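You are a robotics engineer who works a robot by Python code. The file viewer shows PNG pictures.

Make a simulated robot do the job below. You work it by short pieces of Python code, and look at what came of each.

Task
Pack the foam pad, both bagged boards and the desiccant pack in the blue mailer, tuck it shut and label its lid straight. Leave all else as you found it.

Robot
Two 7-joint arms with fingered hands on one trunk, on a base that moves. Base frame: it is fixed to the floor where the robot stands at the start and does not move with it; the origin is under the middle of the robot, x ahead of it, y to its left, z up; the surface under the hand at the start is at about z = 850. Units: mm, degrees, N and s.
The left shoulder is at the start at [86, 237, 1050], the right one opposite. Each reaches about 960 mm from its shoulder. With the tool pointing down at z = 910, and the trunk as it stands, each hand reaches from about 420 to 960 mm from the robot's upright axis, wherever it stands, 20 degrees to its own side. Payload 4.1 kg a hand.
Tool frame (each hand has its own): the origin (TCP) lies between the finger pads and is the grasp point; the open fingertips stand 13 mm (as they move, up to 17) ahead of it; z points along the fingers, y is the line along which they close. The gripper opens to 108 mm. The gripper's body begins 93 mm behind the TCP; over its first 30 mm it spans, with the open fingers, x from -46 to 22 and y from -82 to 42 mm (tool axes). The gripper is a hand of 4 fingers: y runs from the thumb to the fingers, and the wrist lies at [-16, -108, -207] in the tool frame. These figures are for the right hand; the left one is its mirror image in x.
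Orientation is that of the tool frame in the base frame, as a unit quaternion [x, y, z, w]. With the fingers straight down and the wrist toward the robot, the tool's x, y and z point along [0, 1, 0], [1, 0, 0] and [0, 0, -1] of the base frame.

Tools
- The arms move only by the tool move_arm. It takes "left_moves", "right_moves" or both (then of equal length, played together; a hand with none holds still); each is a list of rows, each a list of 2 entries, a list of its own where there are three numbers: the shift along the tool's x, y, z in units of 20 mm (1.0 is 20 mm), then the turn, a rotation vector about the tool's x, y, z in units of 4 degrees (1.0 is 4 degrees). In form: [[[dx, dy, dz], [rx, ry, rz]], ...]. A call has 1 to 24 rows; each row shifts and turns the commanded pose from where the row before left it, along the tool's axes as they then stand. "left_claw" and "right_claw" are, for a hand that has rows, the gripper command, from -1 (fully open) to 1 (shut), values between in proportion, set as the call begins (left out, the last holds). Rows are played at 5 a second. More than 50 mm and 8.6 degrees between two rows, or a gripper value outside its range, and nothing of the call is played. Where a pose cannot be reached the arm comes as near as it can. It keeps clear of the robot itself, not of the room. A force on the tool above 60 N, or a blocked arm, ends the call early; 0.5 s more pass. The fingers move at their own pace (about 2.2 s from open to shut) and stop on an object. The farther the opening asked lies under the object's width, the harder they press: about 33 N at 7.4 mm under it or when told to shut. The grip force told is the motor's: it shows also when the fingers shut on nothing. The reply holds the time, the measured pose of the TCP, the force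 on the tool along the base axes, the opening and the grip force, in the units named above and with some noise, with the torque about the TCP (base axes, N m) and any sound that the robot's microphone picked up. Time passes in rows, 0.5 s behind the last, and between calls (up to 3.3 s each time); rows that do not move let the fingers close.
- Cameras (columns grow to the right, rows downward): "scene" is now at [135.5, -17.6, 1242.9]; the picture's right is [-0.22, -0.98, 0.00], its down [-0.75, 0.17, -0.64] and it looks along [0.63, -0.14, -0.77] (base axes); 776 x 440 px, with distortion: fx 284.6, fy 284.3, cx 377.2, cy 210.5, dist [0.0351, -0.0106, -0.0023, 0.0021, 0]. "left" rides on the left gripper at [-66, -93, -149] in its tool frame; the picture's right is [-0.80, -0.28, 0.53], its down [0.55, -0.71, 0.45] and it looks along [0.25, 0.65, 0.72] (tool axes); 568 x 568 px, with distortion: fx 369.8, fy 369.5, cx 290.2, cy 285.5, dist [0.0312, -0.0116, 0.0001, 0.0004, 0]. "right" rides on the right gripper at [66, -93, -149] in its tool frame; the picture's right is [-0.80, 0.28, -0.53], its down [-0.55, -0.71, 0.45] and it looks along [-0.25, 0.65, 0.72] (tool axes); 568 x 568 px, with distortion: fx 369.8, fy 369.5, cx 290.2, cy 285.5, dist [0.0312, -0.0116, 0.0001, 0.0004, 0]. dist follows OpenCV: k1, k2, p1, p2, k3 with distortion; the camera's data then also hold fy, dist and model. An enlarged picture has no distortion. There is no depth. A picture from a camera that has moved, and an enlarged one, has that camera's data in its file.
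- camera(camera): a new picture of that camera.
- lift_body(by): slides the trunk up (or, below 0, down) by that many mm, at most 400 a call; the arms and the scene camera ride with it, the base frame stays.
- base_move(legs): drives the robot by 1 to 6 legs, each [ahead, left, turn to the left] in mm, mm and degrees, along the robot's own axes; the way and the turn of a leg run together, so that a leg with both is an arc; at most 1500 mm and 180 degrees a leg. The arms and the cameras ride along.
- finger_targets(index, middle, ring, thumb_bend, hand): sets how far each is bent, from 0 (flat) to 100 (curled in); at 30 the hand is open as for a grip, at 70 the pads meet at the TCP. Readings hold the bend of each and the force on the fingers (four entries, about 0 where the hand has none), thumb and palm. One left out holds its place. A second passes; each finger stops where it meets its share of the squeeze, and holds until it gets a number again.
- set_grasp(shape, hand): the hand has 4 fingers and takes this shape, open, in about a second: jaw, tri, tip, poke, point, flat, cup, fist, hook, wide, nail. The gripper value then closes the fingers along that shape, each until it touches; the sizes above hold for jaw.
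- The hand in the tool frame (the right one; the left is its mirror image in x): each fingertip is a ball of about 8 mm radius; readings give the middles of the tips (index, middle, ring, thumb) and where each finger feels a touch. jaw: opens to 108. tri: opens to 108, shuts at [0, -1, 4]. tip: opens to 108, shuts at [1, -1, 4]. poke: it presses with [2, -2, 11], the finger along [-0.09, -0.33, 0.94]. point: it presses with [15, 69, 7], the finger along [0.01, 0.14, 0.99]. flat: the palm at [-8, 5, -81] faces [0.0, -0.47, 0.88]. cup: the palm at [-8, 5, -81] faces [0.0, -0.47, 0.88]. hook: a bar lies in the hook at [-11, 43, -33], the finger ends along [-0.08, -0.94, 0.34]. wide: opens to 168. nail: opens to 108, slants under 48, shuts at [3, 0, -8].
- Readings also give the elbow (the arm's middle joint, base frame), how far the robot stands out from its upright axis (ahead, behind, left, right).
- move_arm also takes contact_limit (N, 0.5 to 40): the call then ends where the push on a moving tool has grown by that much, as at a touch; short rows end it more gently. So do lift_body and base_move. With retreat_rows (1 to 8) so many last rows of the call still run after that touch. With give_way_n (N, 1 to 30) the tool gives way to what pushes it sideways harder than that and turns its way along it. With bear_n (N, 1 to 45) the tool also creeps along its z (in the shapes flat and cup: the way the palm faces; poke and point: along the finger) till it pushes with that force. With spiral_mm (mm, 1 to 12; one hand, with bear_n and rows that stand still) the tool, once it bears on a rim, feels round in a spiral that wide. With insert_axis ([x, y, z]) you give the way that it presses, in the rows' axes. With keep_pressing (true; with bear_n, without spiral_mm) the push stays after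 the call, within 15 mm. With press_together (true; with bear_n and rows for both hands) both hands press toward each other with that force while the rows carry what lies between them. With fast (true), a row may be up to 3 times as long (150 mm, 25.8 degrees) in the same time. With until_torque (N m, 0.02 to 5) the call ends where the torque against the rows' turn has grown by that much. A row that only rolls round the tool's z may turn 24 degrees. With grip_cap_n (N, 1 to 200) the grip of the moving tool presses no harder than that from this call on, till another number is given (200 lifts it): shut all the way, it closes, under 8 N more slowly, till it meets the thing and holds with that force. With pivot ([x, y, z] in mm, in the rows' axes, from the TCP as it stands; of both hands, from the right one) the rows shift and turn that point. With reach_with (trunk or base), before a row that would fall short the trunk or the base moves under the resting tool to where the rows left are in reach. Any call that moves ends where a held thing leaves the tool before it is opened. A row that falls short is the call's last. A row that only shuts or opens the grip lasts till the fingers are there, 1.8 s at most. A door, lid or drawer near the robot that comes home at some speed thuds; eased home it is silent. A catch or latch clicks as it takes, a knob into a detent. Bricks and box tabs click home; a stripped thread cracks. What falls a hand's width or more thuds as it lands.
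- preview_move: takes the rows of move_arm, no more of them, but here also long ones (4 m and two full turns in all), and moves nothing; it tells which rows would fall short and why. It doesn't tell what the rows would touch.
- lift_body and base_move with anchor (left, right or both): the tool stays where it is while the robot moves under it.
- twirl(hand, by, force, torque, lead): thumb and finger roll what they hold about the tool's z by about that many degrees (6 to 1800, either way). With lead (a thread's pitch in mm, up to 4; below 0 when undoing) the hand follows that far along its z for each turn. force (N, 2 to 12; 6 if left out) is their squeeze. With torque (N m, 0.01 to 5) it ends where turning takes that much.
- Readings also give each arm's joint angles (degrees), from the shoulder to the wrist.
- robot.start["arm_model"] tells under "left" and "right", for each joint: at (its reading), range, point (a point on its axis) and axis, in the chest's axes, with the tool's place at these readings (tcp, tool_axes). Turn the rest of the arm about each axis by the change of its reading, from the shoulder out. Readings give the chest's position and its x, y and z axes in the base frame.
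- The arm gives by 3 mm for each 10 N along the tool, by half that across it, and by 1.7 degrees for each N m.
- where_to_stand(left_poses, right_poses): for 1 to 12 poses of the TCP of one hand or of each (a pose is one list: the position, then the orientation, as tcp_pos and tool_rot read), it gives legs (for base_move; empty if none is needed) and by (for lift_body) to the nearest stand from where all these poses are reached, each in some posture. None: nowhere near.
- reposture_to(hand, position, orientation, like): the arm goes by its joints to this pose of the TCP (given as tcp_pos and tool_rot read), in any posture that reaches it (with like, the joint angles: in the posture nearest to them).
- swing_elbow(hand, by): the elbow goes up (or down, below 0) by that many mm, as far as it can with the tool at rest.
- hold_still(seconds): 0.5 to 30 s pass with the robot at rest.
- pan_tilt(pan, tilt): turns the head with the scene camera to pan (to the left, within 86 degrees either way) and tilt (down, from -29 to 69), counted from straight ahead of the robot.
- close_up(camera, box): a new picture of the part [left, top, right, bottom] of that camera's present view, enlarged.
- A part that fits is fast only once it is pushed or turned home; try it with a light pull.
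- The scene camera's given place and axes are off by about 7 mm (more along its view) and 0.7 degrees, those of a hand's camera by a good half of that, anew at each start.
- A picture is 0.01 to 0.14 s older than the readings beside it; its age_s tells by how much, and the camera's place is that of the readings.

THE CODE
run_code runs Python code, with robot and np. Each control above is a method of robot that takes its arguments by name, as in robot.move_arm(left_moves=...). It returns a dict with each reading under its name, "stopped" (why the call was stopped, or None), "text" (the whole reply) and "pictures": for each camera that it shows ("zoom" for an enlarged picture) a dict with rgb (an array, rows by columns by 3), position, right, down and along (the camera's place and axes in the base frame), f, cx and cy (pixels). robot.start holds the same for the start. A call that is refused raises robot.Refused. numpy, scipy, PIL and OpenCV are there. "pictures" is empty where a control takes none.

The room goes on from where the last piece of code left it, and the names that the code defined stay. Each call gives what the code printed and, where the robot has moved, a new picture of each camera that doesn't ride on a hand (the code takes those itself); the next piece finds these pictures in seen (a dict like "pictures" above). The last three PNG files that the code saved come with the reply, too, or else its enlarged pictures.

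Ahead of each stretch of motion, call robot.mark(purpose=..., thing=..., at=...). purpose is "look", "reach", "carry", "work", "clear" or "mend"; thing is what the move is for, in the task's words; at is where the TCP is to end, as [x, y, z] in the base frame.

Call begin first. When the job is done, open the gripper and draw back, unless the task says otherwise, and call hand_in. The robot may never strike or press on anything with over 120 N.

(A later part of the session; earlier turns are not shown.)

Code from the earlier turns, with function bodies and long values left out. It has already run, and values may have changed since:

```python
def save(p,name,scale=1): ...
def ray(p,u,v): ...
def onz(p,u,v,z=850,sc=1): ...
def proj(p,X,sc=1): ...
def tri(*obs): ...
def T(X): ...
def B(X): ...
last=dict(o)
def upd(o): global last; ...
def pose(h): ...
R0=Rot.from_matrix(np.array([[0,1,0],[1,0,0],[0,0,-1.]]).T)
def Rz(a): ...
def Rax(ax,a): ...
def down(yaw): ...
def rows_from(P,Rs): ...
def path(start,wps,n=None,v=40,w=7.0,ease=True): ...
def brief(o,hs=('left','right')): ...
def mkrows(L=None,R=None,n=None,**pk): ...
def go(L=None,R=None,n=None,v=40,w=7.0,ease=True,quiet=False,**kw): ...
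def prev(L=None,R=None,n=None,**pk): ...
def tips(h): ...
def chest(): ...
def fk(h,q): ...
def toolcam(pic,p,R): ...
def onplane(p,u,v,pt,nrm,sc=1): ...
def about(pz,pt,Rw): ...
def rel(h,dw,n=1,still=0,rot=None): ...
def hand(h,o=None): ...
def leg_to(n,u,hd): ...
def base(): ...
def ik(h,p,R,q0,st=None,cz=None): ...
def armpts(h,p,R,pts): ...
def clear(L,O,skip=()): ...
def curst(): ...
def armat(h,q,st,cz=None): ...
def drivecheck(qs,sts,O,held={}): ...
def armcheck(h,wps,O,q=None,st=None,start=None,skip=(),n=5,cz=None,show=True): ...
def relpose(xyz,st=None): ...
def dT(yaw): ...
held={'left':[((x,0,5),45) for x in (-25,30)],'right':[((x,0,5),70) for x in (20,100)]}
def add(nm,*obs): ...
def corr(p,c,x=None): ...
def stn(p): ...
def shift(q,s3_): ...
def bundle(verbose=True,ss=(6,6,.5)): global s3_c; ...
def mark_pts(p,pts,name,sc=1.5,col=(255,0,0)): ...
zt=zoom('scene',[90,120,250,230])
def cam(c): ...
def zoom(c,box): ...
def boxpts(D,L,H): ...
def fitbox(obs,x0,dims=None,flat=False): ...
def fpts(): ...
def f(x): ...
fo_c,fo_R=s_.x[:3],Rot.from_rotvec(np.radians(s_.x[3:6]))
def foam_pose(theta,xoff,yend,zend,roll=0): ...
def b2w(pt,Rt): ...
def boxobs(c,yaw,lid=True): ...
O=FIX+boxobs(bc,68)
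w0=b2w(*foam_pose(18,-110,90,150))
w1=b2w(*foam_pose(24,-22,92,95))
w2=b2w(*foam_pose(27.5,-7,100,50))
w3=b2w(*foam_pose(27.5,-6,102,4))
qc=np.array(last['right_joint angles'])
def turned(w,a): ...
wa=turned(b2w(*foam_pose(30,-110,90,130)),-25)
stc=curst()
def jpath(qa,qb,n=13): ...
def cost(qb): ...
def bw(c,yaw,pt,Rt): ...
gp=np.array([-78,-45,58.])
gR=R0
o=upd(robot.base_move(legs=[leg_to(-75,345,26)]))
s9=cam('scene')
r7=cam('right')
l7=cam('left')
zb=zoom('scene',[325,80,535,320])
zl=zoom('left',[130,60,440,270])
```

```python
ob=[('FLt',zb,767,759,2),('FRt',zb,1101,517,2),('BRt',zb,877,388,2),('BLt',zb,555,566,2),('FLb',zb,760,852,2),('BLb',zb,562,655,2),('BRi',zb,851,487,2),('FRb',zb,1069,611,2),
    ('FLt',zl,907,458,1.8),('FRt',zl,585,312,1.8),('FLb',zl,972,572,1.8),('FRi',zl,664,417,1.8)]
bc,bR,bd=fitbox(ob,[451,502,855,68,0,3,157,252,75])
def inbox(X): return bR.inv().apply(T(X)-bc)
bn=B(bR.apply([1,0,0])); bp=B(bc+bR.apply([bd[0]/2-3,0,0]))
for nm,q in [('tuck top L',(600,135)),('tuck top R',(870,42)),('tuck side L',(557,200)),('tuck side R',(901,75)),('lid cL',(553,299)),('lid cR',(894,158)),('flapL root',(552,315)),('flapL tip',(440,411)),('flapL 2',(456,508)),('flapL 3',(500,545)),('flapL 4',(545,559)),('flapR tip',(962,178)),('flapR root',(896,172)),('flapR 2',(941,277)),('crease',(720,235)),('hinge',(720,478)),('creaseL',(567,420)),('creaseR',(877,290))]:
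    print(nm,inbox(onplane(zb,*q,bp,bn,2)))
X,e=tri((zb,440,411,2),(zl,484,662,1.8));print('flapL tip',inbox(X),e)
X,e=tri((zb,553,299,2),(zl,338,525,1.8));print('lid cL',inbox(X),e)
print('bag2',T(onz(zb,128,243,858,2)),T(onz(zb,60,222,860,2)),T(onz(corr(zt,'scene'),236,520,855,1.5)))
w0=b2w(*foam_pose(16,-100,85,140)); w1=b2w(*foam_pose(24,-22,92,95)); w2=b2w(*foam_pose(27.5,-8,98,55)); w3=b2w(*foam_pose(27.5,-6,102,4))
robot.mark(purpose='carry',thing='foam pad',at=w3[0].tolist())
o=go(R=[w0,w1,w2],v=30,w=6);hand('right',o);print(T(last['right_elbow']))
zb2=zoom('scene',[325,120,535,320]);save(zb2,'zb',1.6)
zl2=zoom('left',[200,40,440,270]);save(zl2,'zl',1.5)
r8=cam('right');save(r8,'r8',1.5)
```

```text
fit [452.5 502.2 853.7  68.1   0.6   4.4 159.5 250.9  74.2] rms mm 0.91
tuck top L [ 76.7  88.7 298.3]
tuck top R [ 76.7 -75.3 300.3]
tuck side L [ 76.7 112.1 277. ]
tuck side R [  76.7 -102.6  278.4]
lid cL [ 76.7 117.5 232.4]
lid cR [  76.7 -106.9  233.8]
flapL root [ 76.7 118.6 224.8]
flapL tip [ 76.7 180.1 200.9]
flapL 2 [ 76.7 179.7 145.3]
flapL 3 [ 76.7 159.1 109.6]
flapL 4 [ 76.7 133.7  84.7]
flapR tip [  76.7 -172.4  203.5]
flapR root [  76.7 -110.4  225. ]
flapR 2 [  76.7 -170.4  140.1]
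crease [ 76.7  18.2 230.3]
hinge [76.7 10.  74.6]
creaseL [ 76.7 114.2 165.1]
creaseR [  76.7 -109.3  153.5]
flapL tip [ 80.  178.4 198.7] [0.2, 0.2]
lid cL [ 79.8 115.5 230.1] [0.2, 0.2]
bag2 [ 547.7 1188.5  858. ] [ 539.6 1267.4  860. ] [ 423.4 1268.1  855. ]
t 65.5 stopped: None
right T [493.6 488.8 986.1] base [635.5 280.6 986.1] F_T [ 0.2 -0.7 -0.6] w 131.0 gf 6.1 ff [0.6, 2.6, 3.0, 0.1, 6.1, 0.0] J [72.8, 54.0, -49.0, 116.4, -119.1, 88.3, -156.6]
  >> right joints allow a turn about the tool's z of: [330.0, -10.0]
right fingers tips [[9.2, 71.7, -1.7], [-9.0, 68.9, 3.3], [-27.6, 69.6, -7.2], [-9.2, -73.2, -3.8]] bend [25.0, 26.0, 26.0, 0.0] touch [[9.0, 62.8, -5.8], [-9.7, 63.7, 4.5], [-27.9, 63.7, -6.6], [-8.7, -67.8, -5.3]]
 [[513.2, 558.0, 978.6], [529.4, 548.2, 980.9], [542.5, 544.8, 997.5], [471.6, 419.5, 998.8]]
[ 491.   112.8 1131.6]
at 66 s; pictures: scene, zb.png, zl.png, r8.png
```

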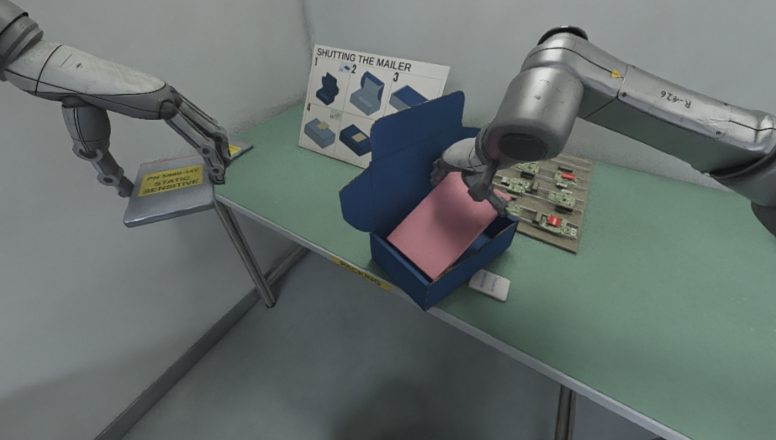

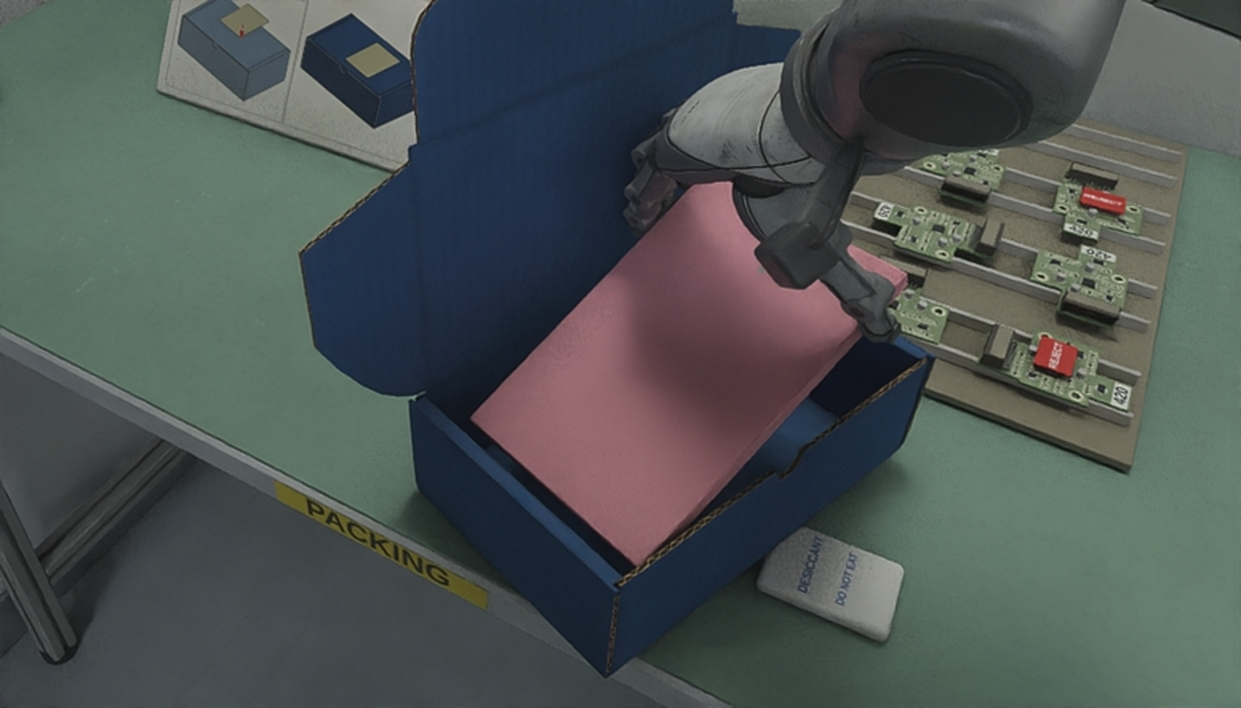

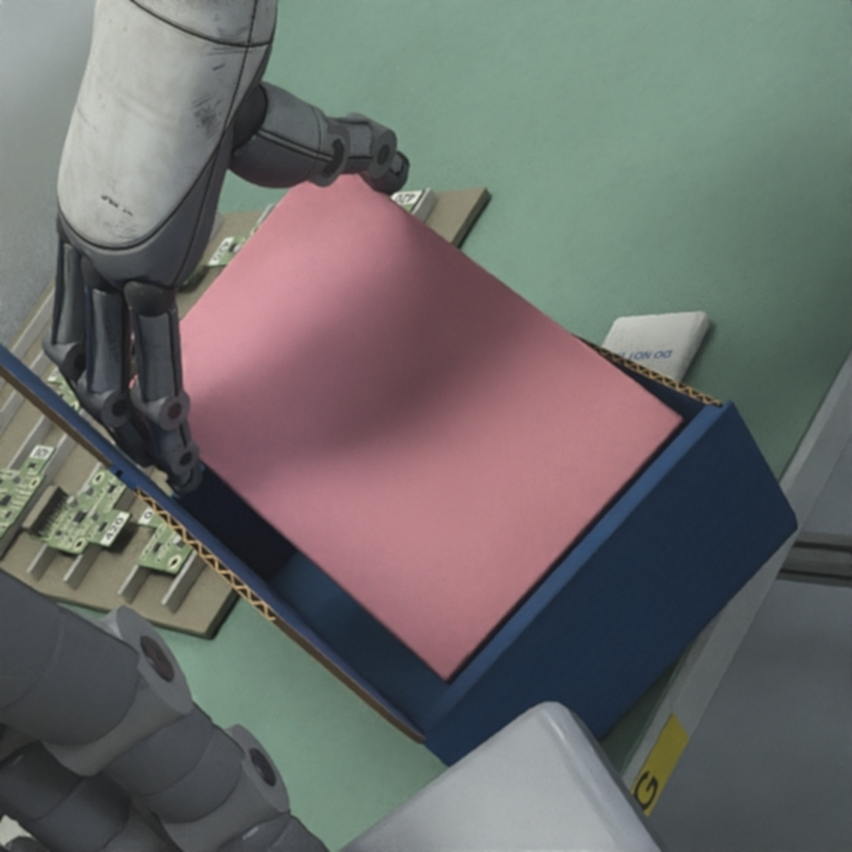

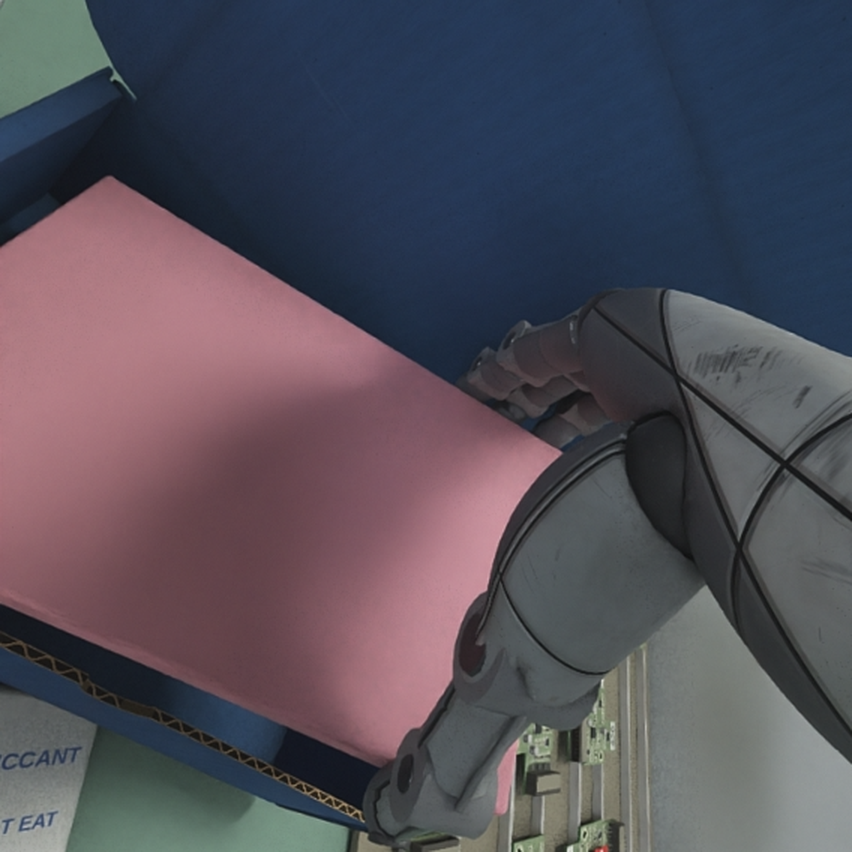

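```python
for nm,a,b in [('back low',(471,419),(447,683)),('front low',(636,567),(684,419))]:
    X,e=tri((zb2,*a,1.6),(zl2,*b,1.5));print(nm,inbox(X),e)
print([inbox(x).round(1).tolist() for x in tips('right')])
p,R=pose('right'); P=fpts()
print({k:inbox(p+R.apply(fo_c+fo_R.apply(v))).round(1).tolist() for k,v in P.items()})
```

```text
back low [ 57.4 100.8  61.7] [0.0, 0.0]
front low [-72.  103.1  64. ] [0.2, 0.2]
[[64.7, -34.1, 130.6], [61.5, -52.8, 132.9], [61.9, -66.0, 149.7], [-80.5, -47.1, 139.9]]
{'FLt': [57.3, 101.2, 66.2], 'NLt': [-71.7, 101.7, 66.3], 'NLb': [-71.7, 96.2, 55.6], 'FRt': [56.8, -75.7, 157.3], 'NRt': [-72.2, -75.2, 157.4], 'FLb': [57.3, 95.7, 55.5]}
at 66 s; pictures: none, as the robot has not moved
```

```python
w3=b2w(*foam_pose(26,-5.5,99,6))
o=go(R=[w3],v=12,w=3);hand('right',o);print([inbox(x).round(1).tolist() for x in tips('right')])
zl2=zoom('left',[200,40,440,270]);save(zl2,'zl0',1.2)
robot.mark(purpose='clear',thing='foam pad',at=w3[0].tolist())
o=upd(robot.finger_targets(hand='right',thumb_bend=0)); brief(o,['right']);hand('right',o)
zb2=zoom('scene',[325,120,535,320]);save(zb2,'zb',1.6)
zl2=zoom('left',[200,40,440,270]);save(zl2,'zl',1.5)
```

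```text
t 67.2 stopped: None
right T [489.8 488.9 933.1] base [632.  282.  933.1] F_T [-0.3  0.2  0.1] w 131.0 gf 6.7 ff [0.6, 2.6, 2.9, 0.0, 6.1, 0.0] J [67.9, 53.7, -51.7, 117.5, -123.6, 84.0, -155.5]
  >> right joints allow a turn about the tool's z of: [330.0, -10.0]
right fingers tips [[9.2, 71.7, -1.7], [-9.0, 68.9, 3.3], [-27.6, 69.6, -7.2], [-9.2, -73.2, -3.8]] bend [25.0, 26.0, 26.0, 0.0] touch [[8.9, 62.6, -5.9], [-8.5, 64.8, 3.1], [-27.9, 64.4, -6.6], [-8.8, -66.6, -5.2]]
 [[508.9, 558.3, 925.8], [525.2, 548.5, 927.8], [538.6, 545.1, 944.1], [468.5, 419.3, 945.7]]
[[67.4, -30.7, 77.8], [64.3, -49.4, 79.7], [64.8, -62.9, 96.3], [-77.8, -44.7, 86.8]]
t 68.5 stopped: None
right T [490.  489.  933.4] base [632.2 282.  933.4] F_T [ 0.1  0.  -0.7] w 133.4 gf 4.2 ff [0.0, 2.2, 2.5, 0.0, 4.0, 0.0] J [67.9, 53.8, -51.7, 117.5, -123.6, 84.0, -155.5]
right fingers tips [[9.0, 70.0, -0.6], [-7.9, 64.9, 3.9], [-28.0, 66.1, -4.8], [-9.0, -77.5, -4.7]] bend [26.0, 28.0, 29.0, 0.0] touch [None, [-7.6, 59.6, 3.4], [-27.8, 60.2, -5.2], [-8.8, -70.8, -4.2]]
 [[509.0, 556.5, 925.3], [523.1, 545.2, 927.5], [538.5, 541.3, 942.6], [466.5, 415.7, 947.1]]
at 68 s; pictures: scene, zl0.png, zb.png, zl.png
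```

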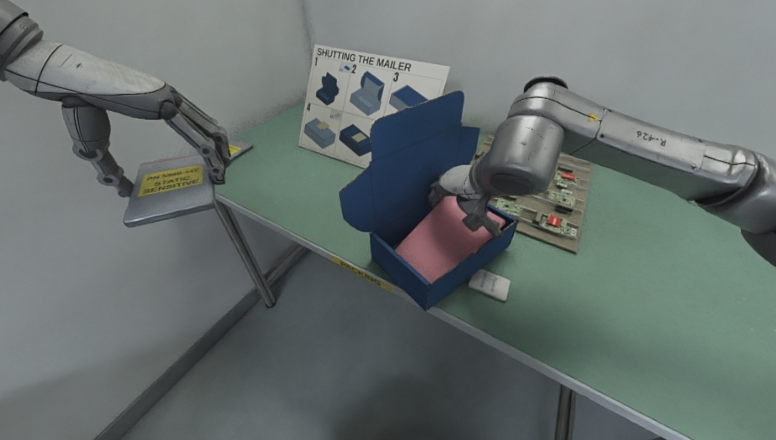

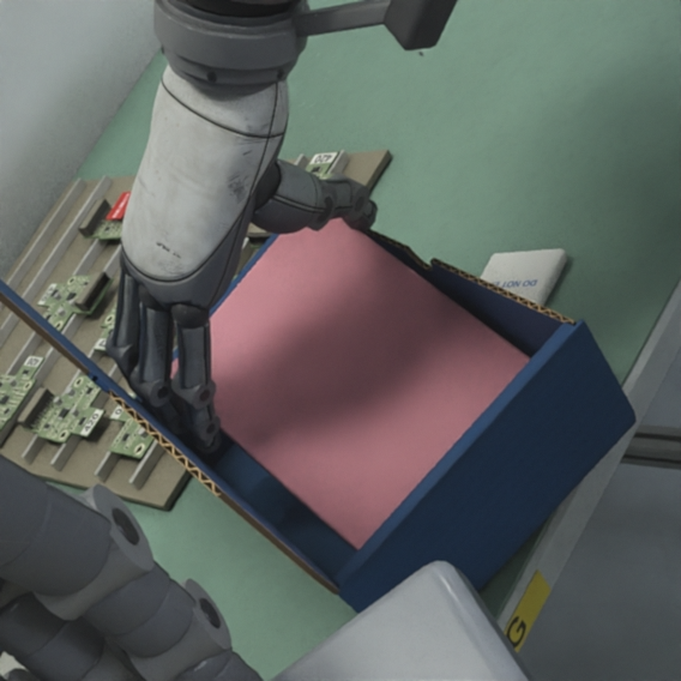

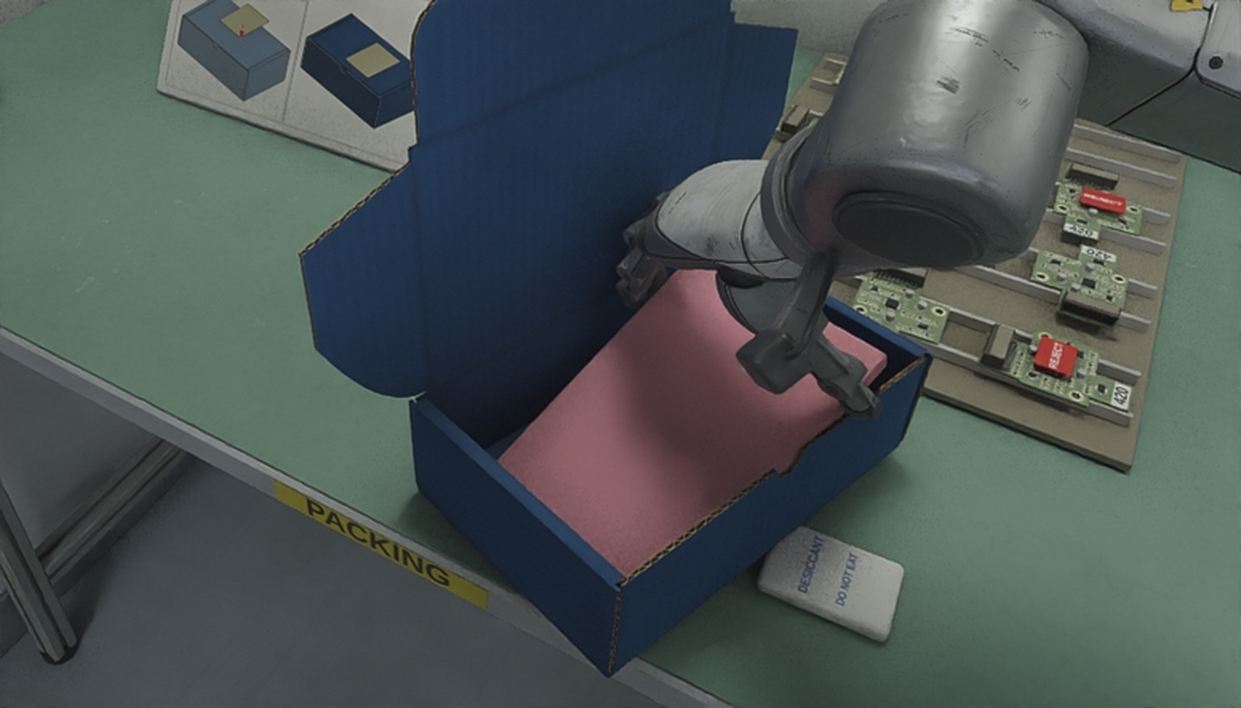

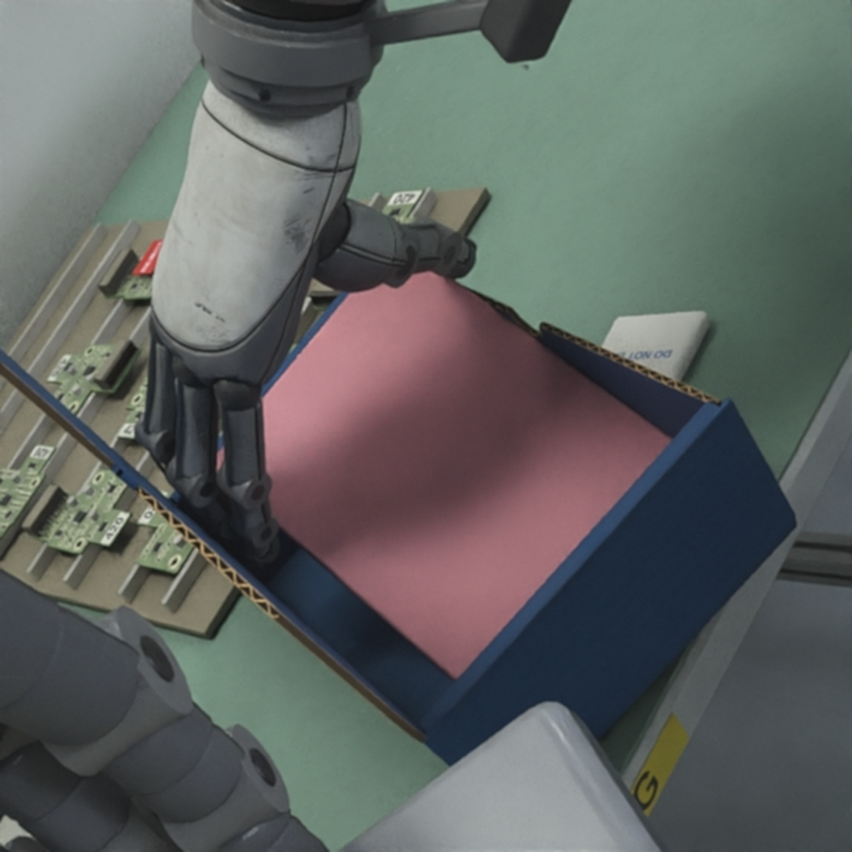

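```python
o=upd(robot.finger_targets(hand='right',index=23,middle=23,ring=22)); brief(o,['right']);hand('right',o)
print([inbox(x).round(1).tolist() for x in tips('right')])
zb2=zoom('scene',[325,120,535,320]);save(zb2,'zb',1.6)
zl2=zoom('left',[200,40,440,270]);save(zl2,'zl',1.5)
```

```text
t 69.8 stopped: None
right T [489.9 488.8 933.4] base [632.1 281.9 933.4] F_T [0.2 0.4 0.6] w 139.2 gf 0.1 ff [0.0, 0.0, 0.1, 0.0, 0.0, 0.0] J [67.9, 53.8, -51.7, 117.5, -123.6, 84.0, -155.5]
right fingers tips [[9.2, 71.7, -0.7], [-9.1, 75.2, 2.7], [-28.9, 70.6, -4.0], [-10.4, -79.5, -7.0]] bend [23.0, 23.0, 25.0, 6.0] touch None
 [[509.4, 558.0, 925.2], [527.7, 554.4, 928.2], [541.2, 544.8, 941.8], [466.3, 413.7, 949.9]]
[[67.3, -31.2, 77.2], [70.5, -49.5, 80.6], [65.7, -65.4, 94.1], [-84.1, -44.7, 90.5]]
at 70 s; pictures: scene, zb.png, zl.png
```

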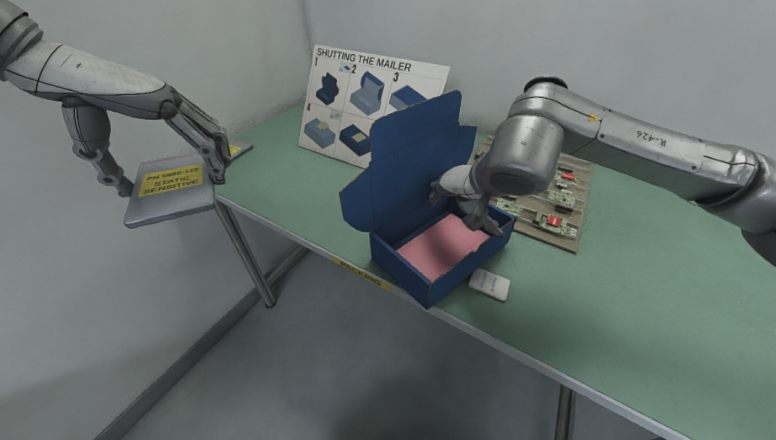

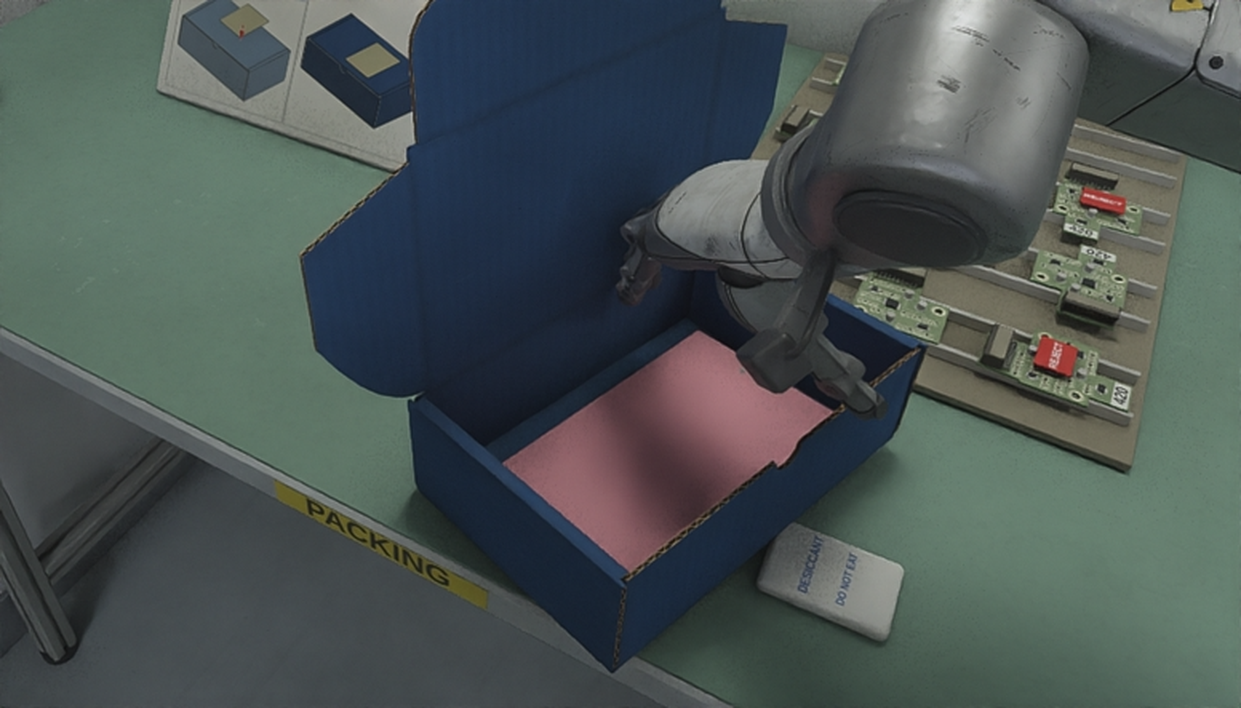

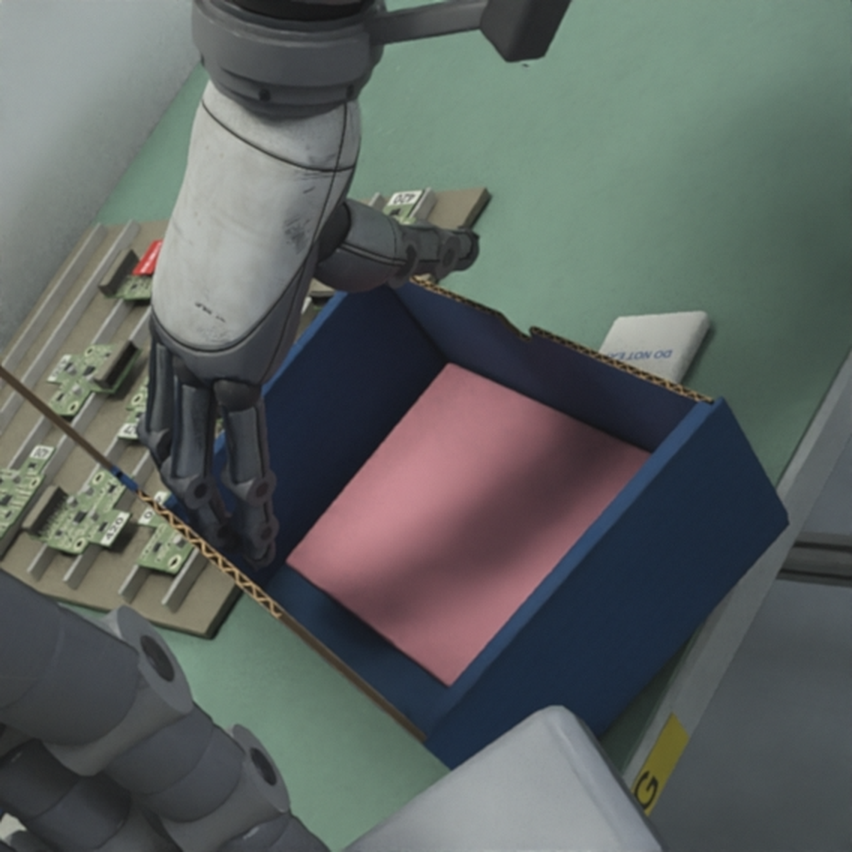

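```python
DIM=(159,250.5,74.4)
ob=[('FLt',zb2,623,585,1.6),('FRt',zb2,924,346,1.6),('BLt',zb2,409,402,1.6),('FLb',zb2,615,671,1.6),('BLb',zb2,416,493,1.6),('FRb',zb2,893,435,1.6),
    ('FLt',zl2,722,397,1.5),('FLb',zl2,789,521,1.5),('BLt',zl2,424,745,1.5)]
bc,bR,bd=fitbox(ob,[452,502,854,68,0,4],dims=DIM)
fp=B(bc+bR.apply([0,0,15])); fn=B(bR.apply([0,0,1]))
print([inbox(onplane(zl2,*q,fp,fn,1.5)).round(1).tolist() for q in [(449,363),(286,561),(446,685),(650,452)]])
print([inbox(onplane(zb2,*q,fp,fn,1.6)).round(1).tolist() for q in [(698,330),(503,461),(832,409)]])
r8=cam('right');save(r8,'r8',1.5)
```

```text
fit [455.8 505.5 853.2  70.3   0.7   4.5] rms mm 0.94
[[-74.7, -101.7, 15.0], [53.8, -102.2, 15.0], [54.2, 50.8, 15.0], [-75.6, 53.3, 15.0]]
[[55.4, -101.1, 15.0], [53.8, 79.2, 15.0], [-48.6, -102.2, 15.0]]
at 70 s; pictures: r8.png
```

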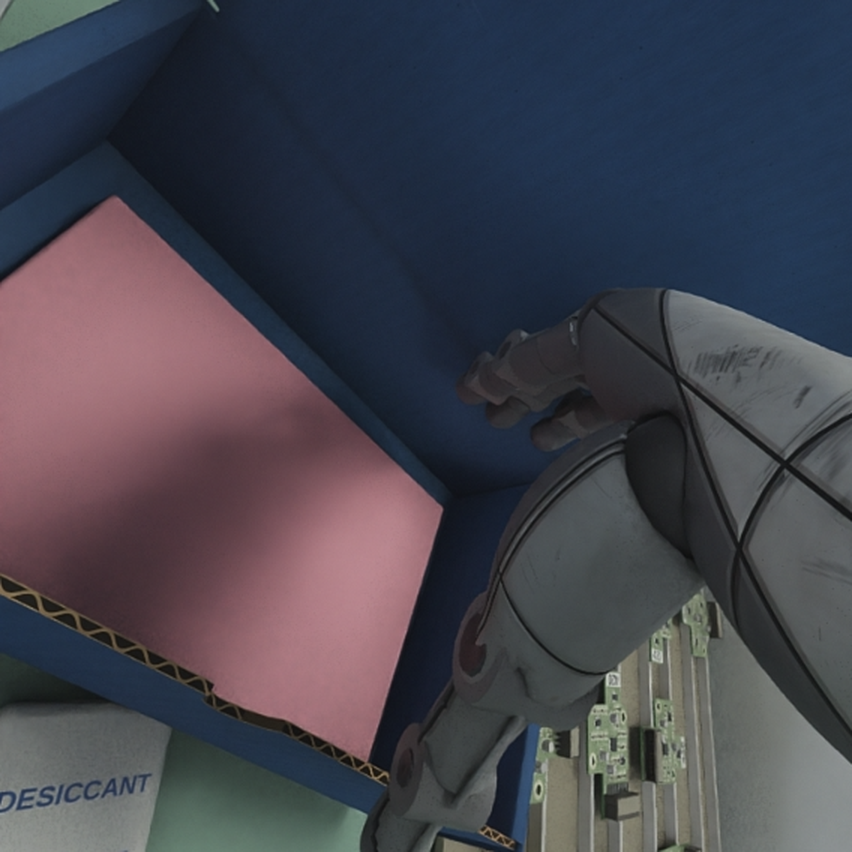

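```python
Rd=Rax([1,0,0],-12)*R0
robot.mark(purpose='reach',thing='foam pad',at=b2w(np.array([-8,0,28.]),Rd)[0].tolist())
o=go(R=[b2w(np.array([-7,-12,80.]),Rax([1,0,0],-17)*R0),b2w(np.array([-7,-3,60.]),Rd)],n=8,right_claw=0.62);hand('right',o)
print([inbox(x).round(1).tolist() for x in tips('right')])
```

```text
t 71.9 stopped: None
right T [459.4 501.  916.6] base [607.9 304.2 916.6] F_T [-1.7 -1.7 10.1] w 72.8 gf 6.4 ff [0.0, 0.0, 0.1, 0.0, 10.5, 0.0] J [64.7, 51.8, -49.8, 115.6, -117.5, 81.0, -156.5]
  >> right joints allow a turn about the tool's z of: [330.0, -10.0]
right wide tips [[9.6, 23.8, 4.7], [-11.0, 24.7, 4.2], [-26.8, 21.8, -0.6], [-7.8, -65.9, -0.6]] bend [58.0, 57.0, 60.0, 31.0] touch [None, None, None, [-5.4, -74.8, 4.8]]
 [[459.1, 525.5, 907.6], [478.5, 520.1, 912.1], [491.5, 513.3, 920.3], [444.5, 437.0, 925.6]]
[[15.7, 4.3, 55.8], [16.8, -15.8, 60.7], [14.1, -30.2, 68.8], [-73.7, -11.6, 67.1]]
at 72 s; pictures: scene
```

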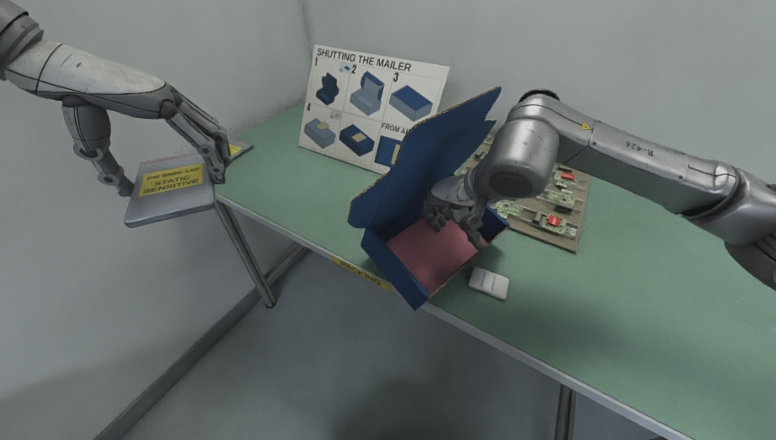

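```python
zb2=zoom('scene',[325,70,545,320]);save(zb2,'zb',1.8)
zl2=zoom('left',[130,20,440,290]);save(zl2,'zl',1.8)
r8=cam('right');save(r8,'r8',1.5)
print(last['right_torque'])
```

```text
[-0.62, 0.43, -0.1]
at 77 s; pictures: zb.png, zl.png, r8.png
```

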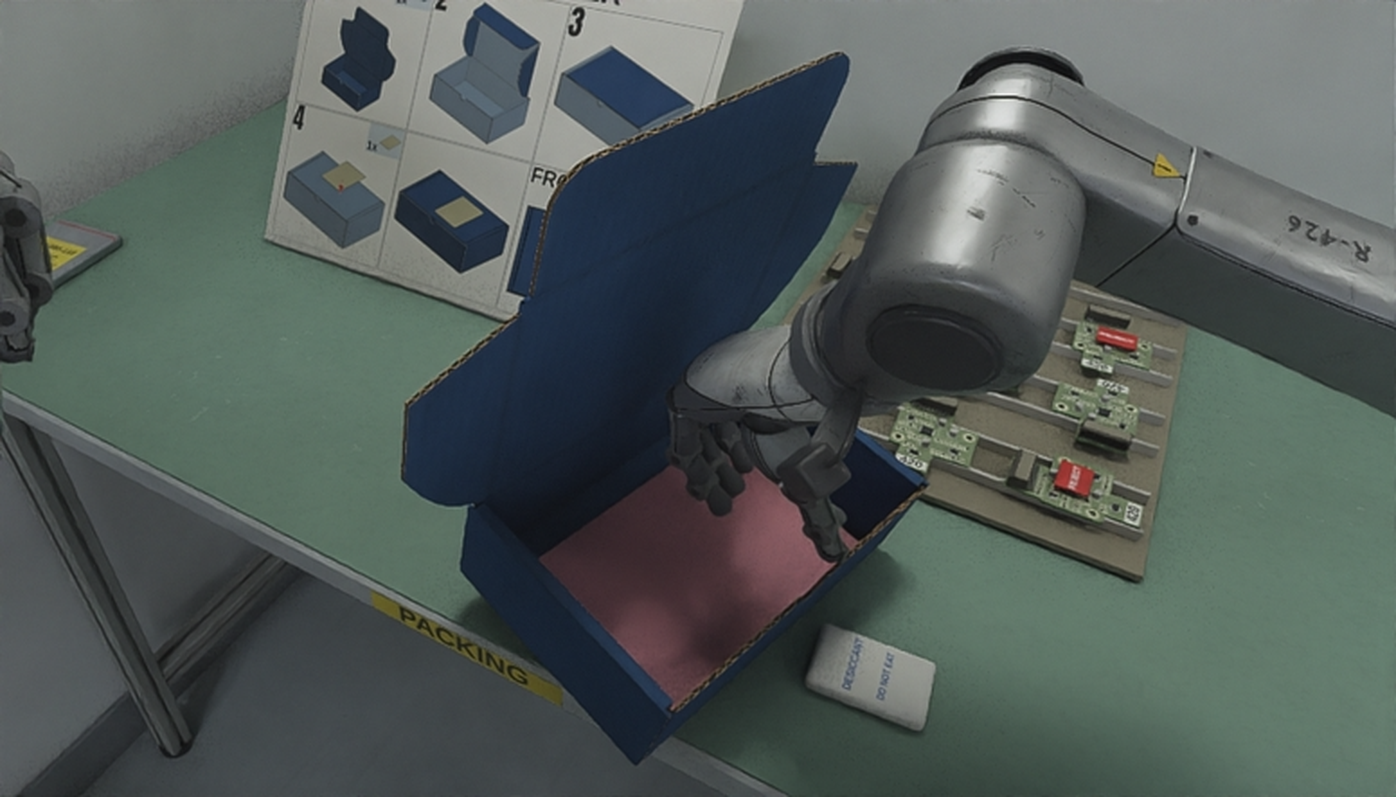

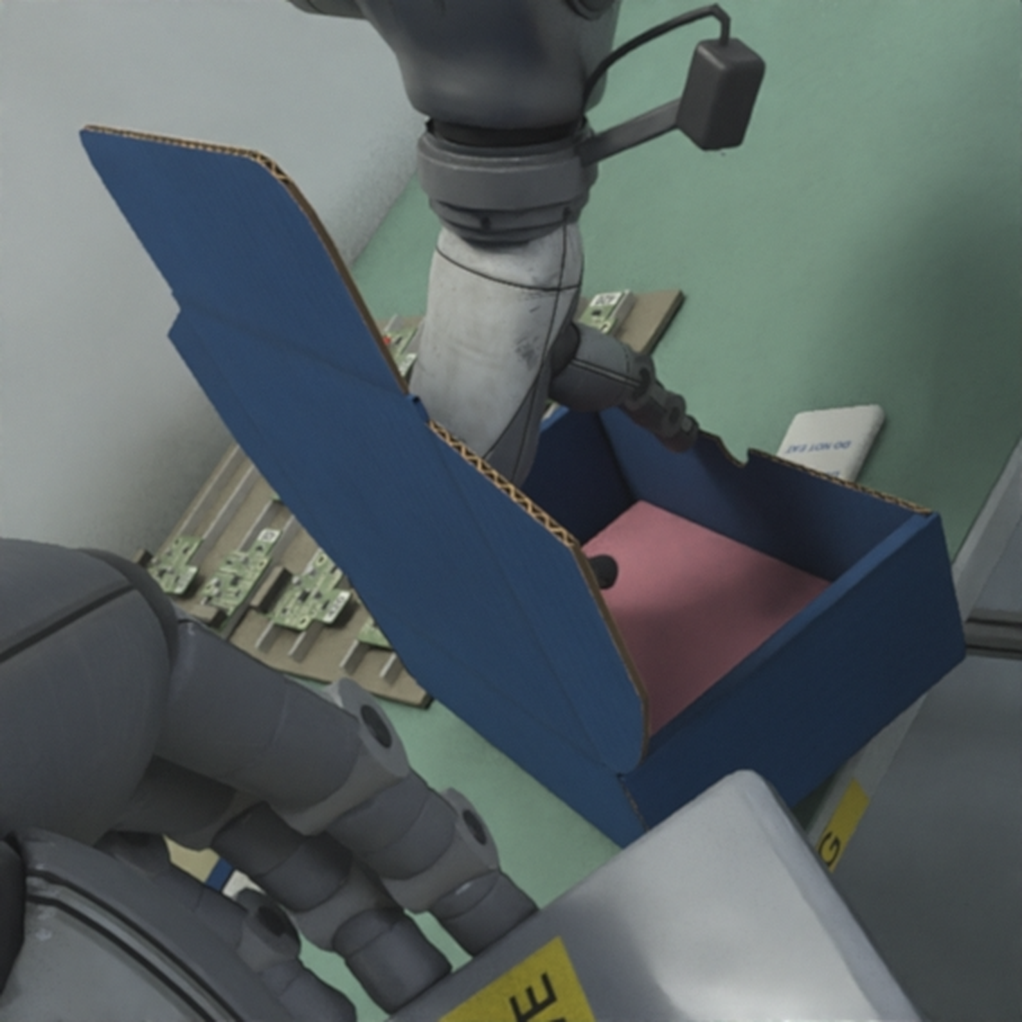

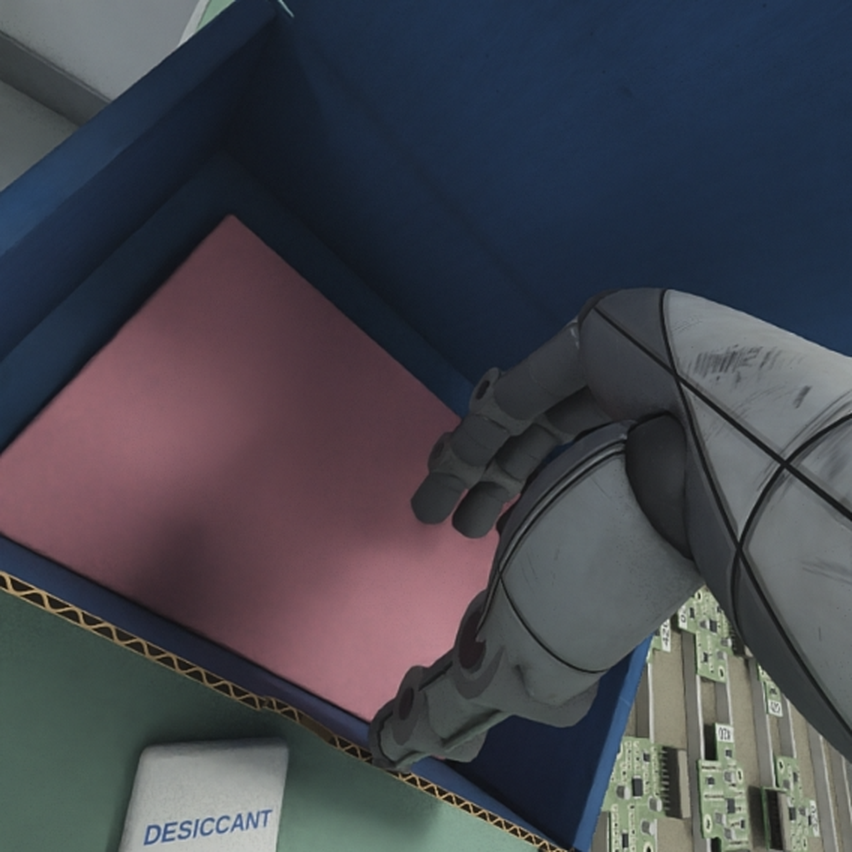

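```python
ob=[('FLt',zb2,669,716,1.8),('FRt',zb2,928,484,1.8),('BLt',zb2,468,508,1.8),('FLb',zb2,637,765,1.8),('BLb',zb2,461,568,1.8),
    ('FLt',zl2,938,513,1.8),('FLb',zl2,966,657,1.8),('BLt',zl2,618,777,1.8),('BLi',r8,224,150,1.5)]
bc,bR,bd=fitbox(ob,[452,512,864,68,0,-12],dims=DIM)
print({k:(bc+bR.apply(v)).round(0).tolist() for k,v in boxpts(*bd).items()})
fp=B(bc+bR.apply([0,0,15])); fn=B(bR.apply([0,0,1]))
print('foam',[inbox(onplane(r8,*q,fp,fn,1.5)).round(1).tolist() for q in [(231,214),(0,533),(370,720)]])
print([inbox(x).round(1).tolist() for x in tips('right')])
```

```text
fit [447.1 530.2 864.9  72.4   0.2 -11.1] rms mm 1.52
{'FLt': [300.0, 480.0, 923.0], 'FRt': [539.0, 404.0, 922.0], 'BLt': [347.0, 629.0, 954.0], 'BRt': [586.0, 553.0, 953.0], 'FLb': [304.0, 494.0, 850.0], 'FRb': [543.0, 418.0, 849.0], 'BLb': [351.0, 642.0, 881.0], 'BRb': [590.0, 567.0, 880.0], 'FRi': [534.0, 423.0, 853.0], 'BRi': [580.0, 566.0, 882.0], 'FLi': [314.0, 493.0, 853.0], 'BLi': [360.0, 636.0, 883.0], 'notch': [420.0, 444.0, 912.0]}
foam [[52.7, 96.0, 15.0], [-74.8, 82.4, 15.0], [-73.2, -60.3, 15.0]]
[[7.5, -12.7, 42.1], [9.0, -32.8, 46.5], [8.1, -47.2, 55.1], [-76.1, -25.5, 77.1]]
at 77 s; pictures: none, as the robot has not moved
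```

```python
p,R=pose('right'); dx=B(Rz(72.4).apply([1,0,0]))
robot.mark(purpose='mend',thing='blue mailer',at=(p+15*dx+[0,0,22]).tolist())
rows=rel('right',14*dx+[0,0,6],6)+rel('right',1*dx+[0,0,14],3,2)
o=upd(robot.move_arm(right_moves=rows));brief(o,['right']);hand('right',o)
zb2=zoom('scene',[325,70,545,320]);save(zb2,'zb',1.8)
zl2=zoom('left',[130,20,440,290]);save(zl2,'zl',1.8)
r8=cam('right');save(r8,'r8',1.5)
```

```text
t 79.8 stopped: None
right T [463.7 515.1 934.2] base [616.9 315.8 934.2] F_T [-0.7 -0.1 -0.5] w 32.0 gf 0.0 ff [0.0, 0.0, 0.0, 0.0, 0.0, 0.0] J [66.5, 51.0, -49.1, 114.3, -116.9, 81.0, -156.4]
  >> right joints allow a turn about the tool's z of: [340.0, -10.0]
right wide tips [[9.7, 22.7, 3.9], [-9.9, 23.4, 4.5], [-27.1, 23.6, 0.5], [-1.6, -23.9, 3.3]] bend [59.0, 59.0, 58.0, 58.0] touch None
 [[462.8, 538.9, 926.7], [481.3, 533.4, 930.0], [496.7, 528.8, 937.3], [457.8, 491.7, 933.1]]
at 80 s; pictures: scene, zb.png, zl.png, r8.png
```

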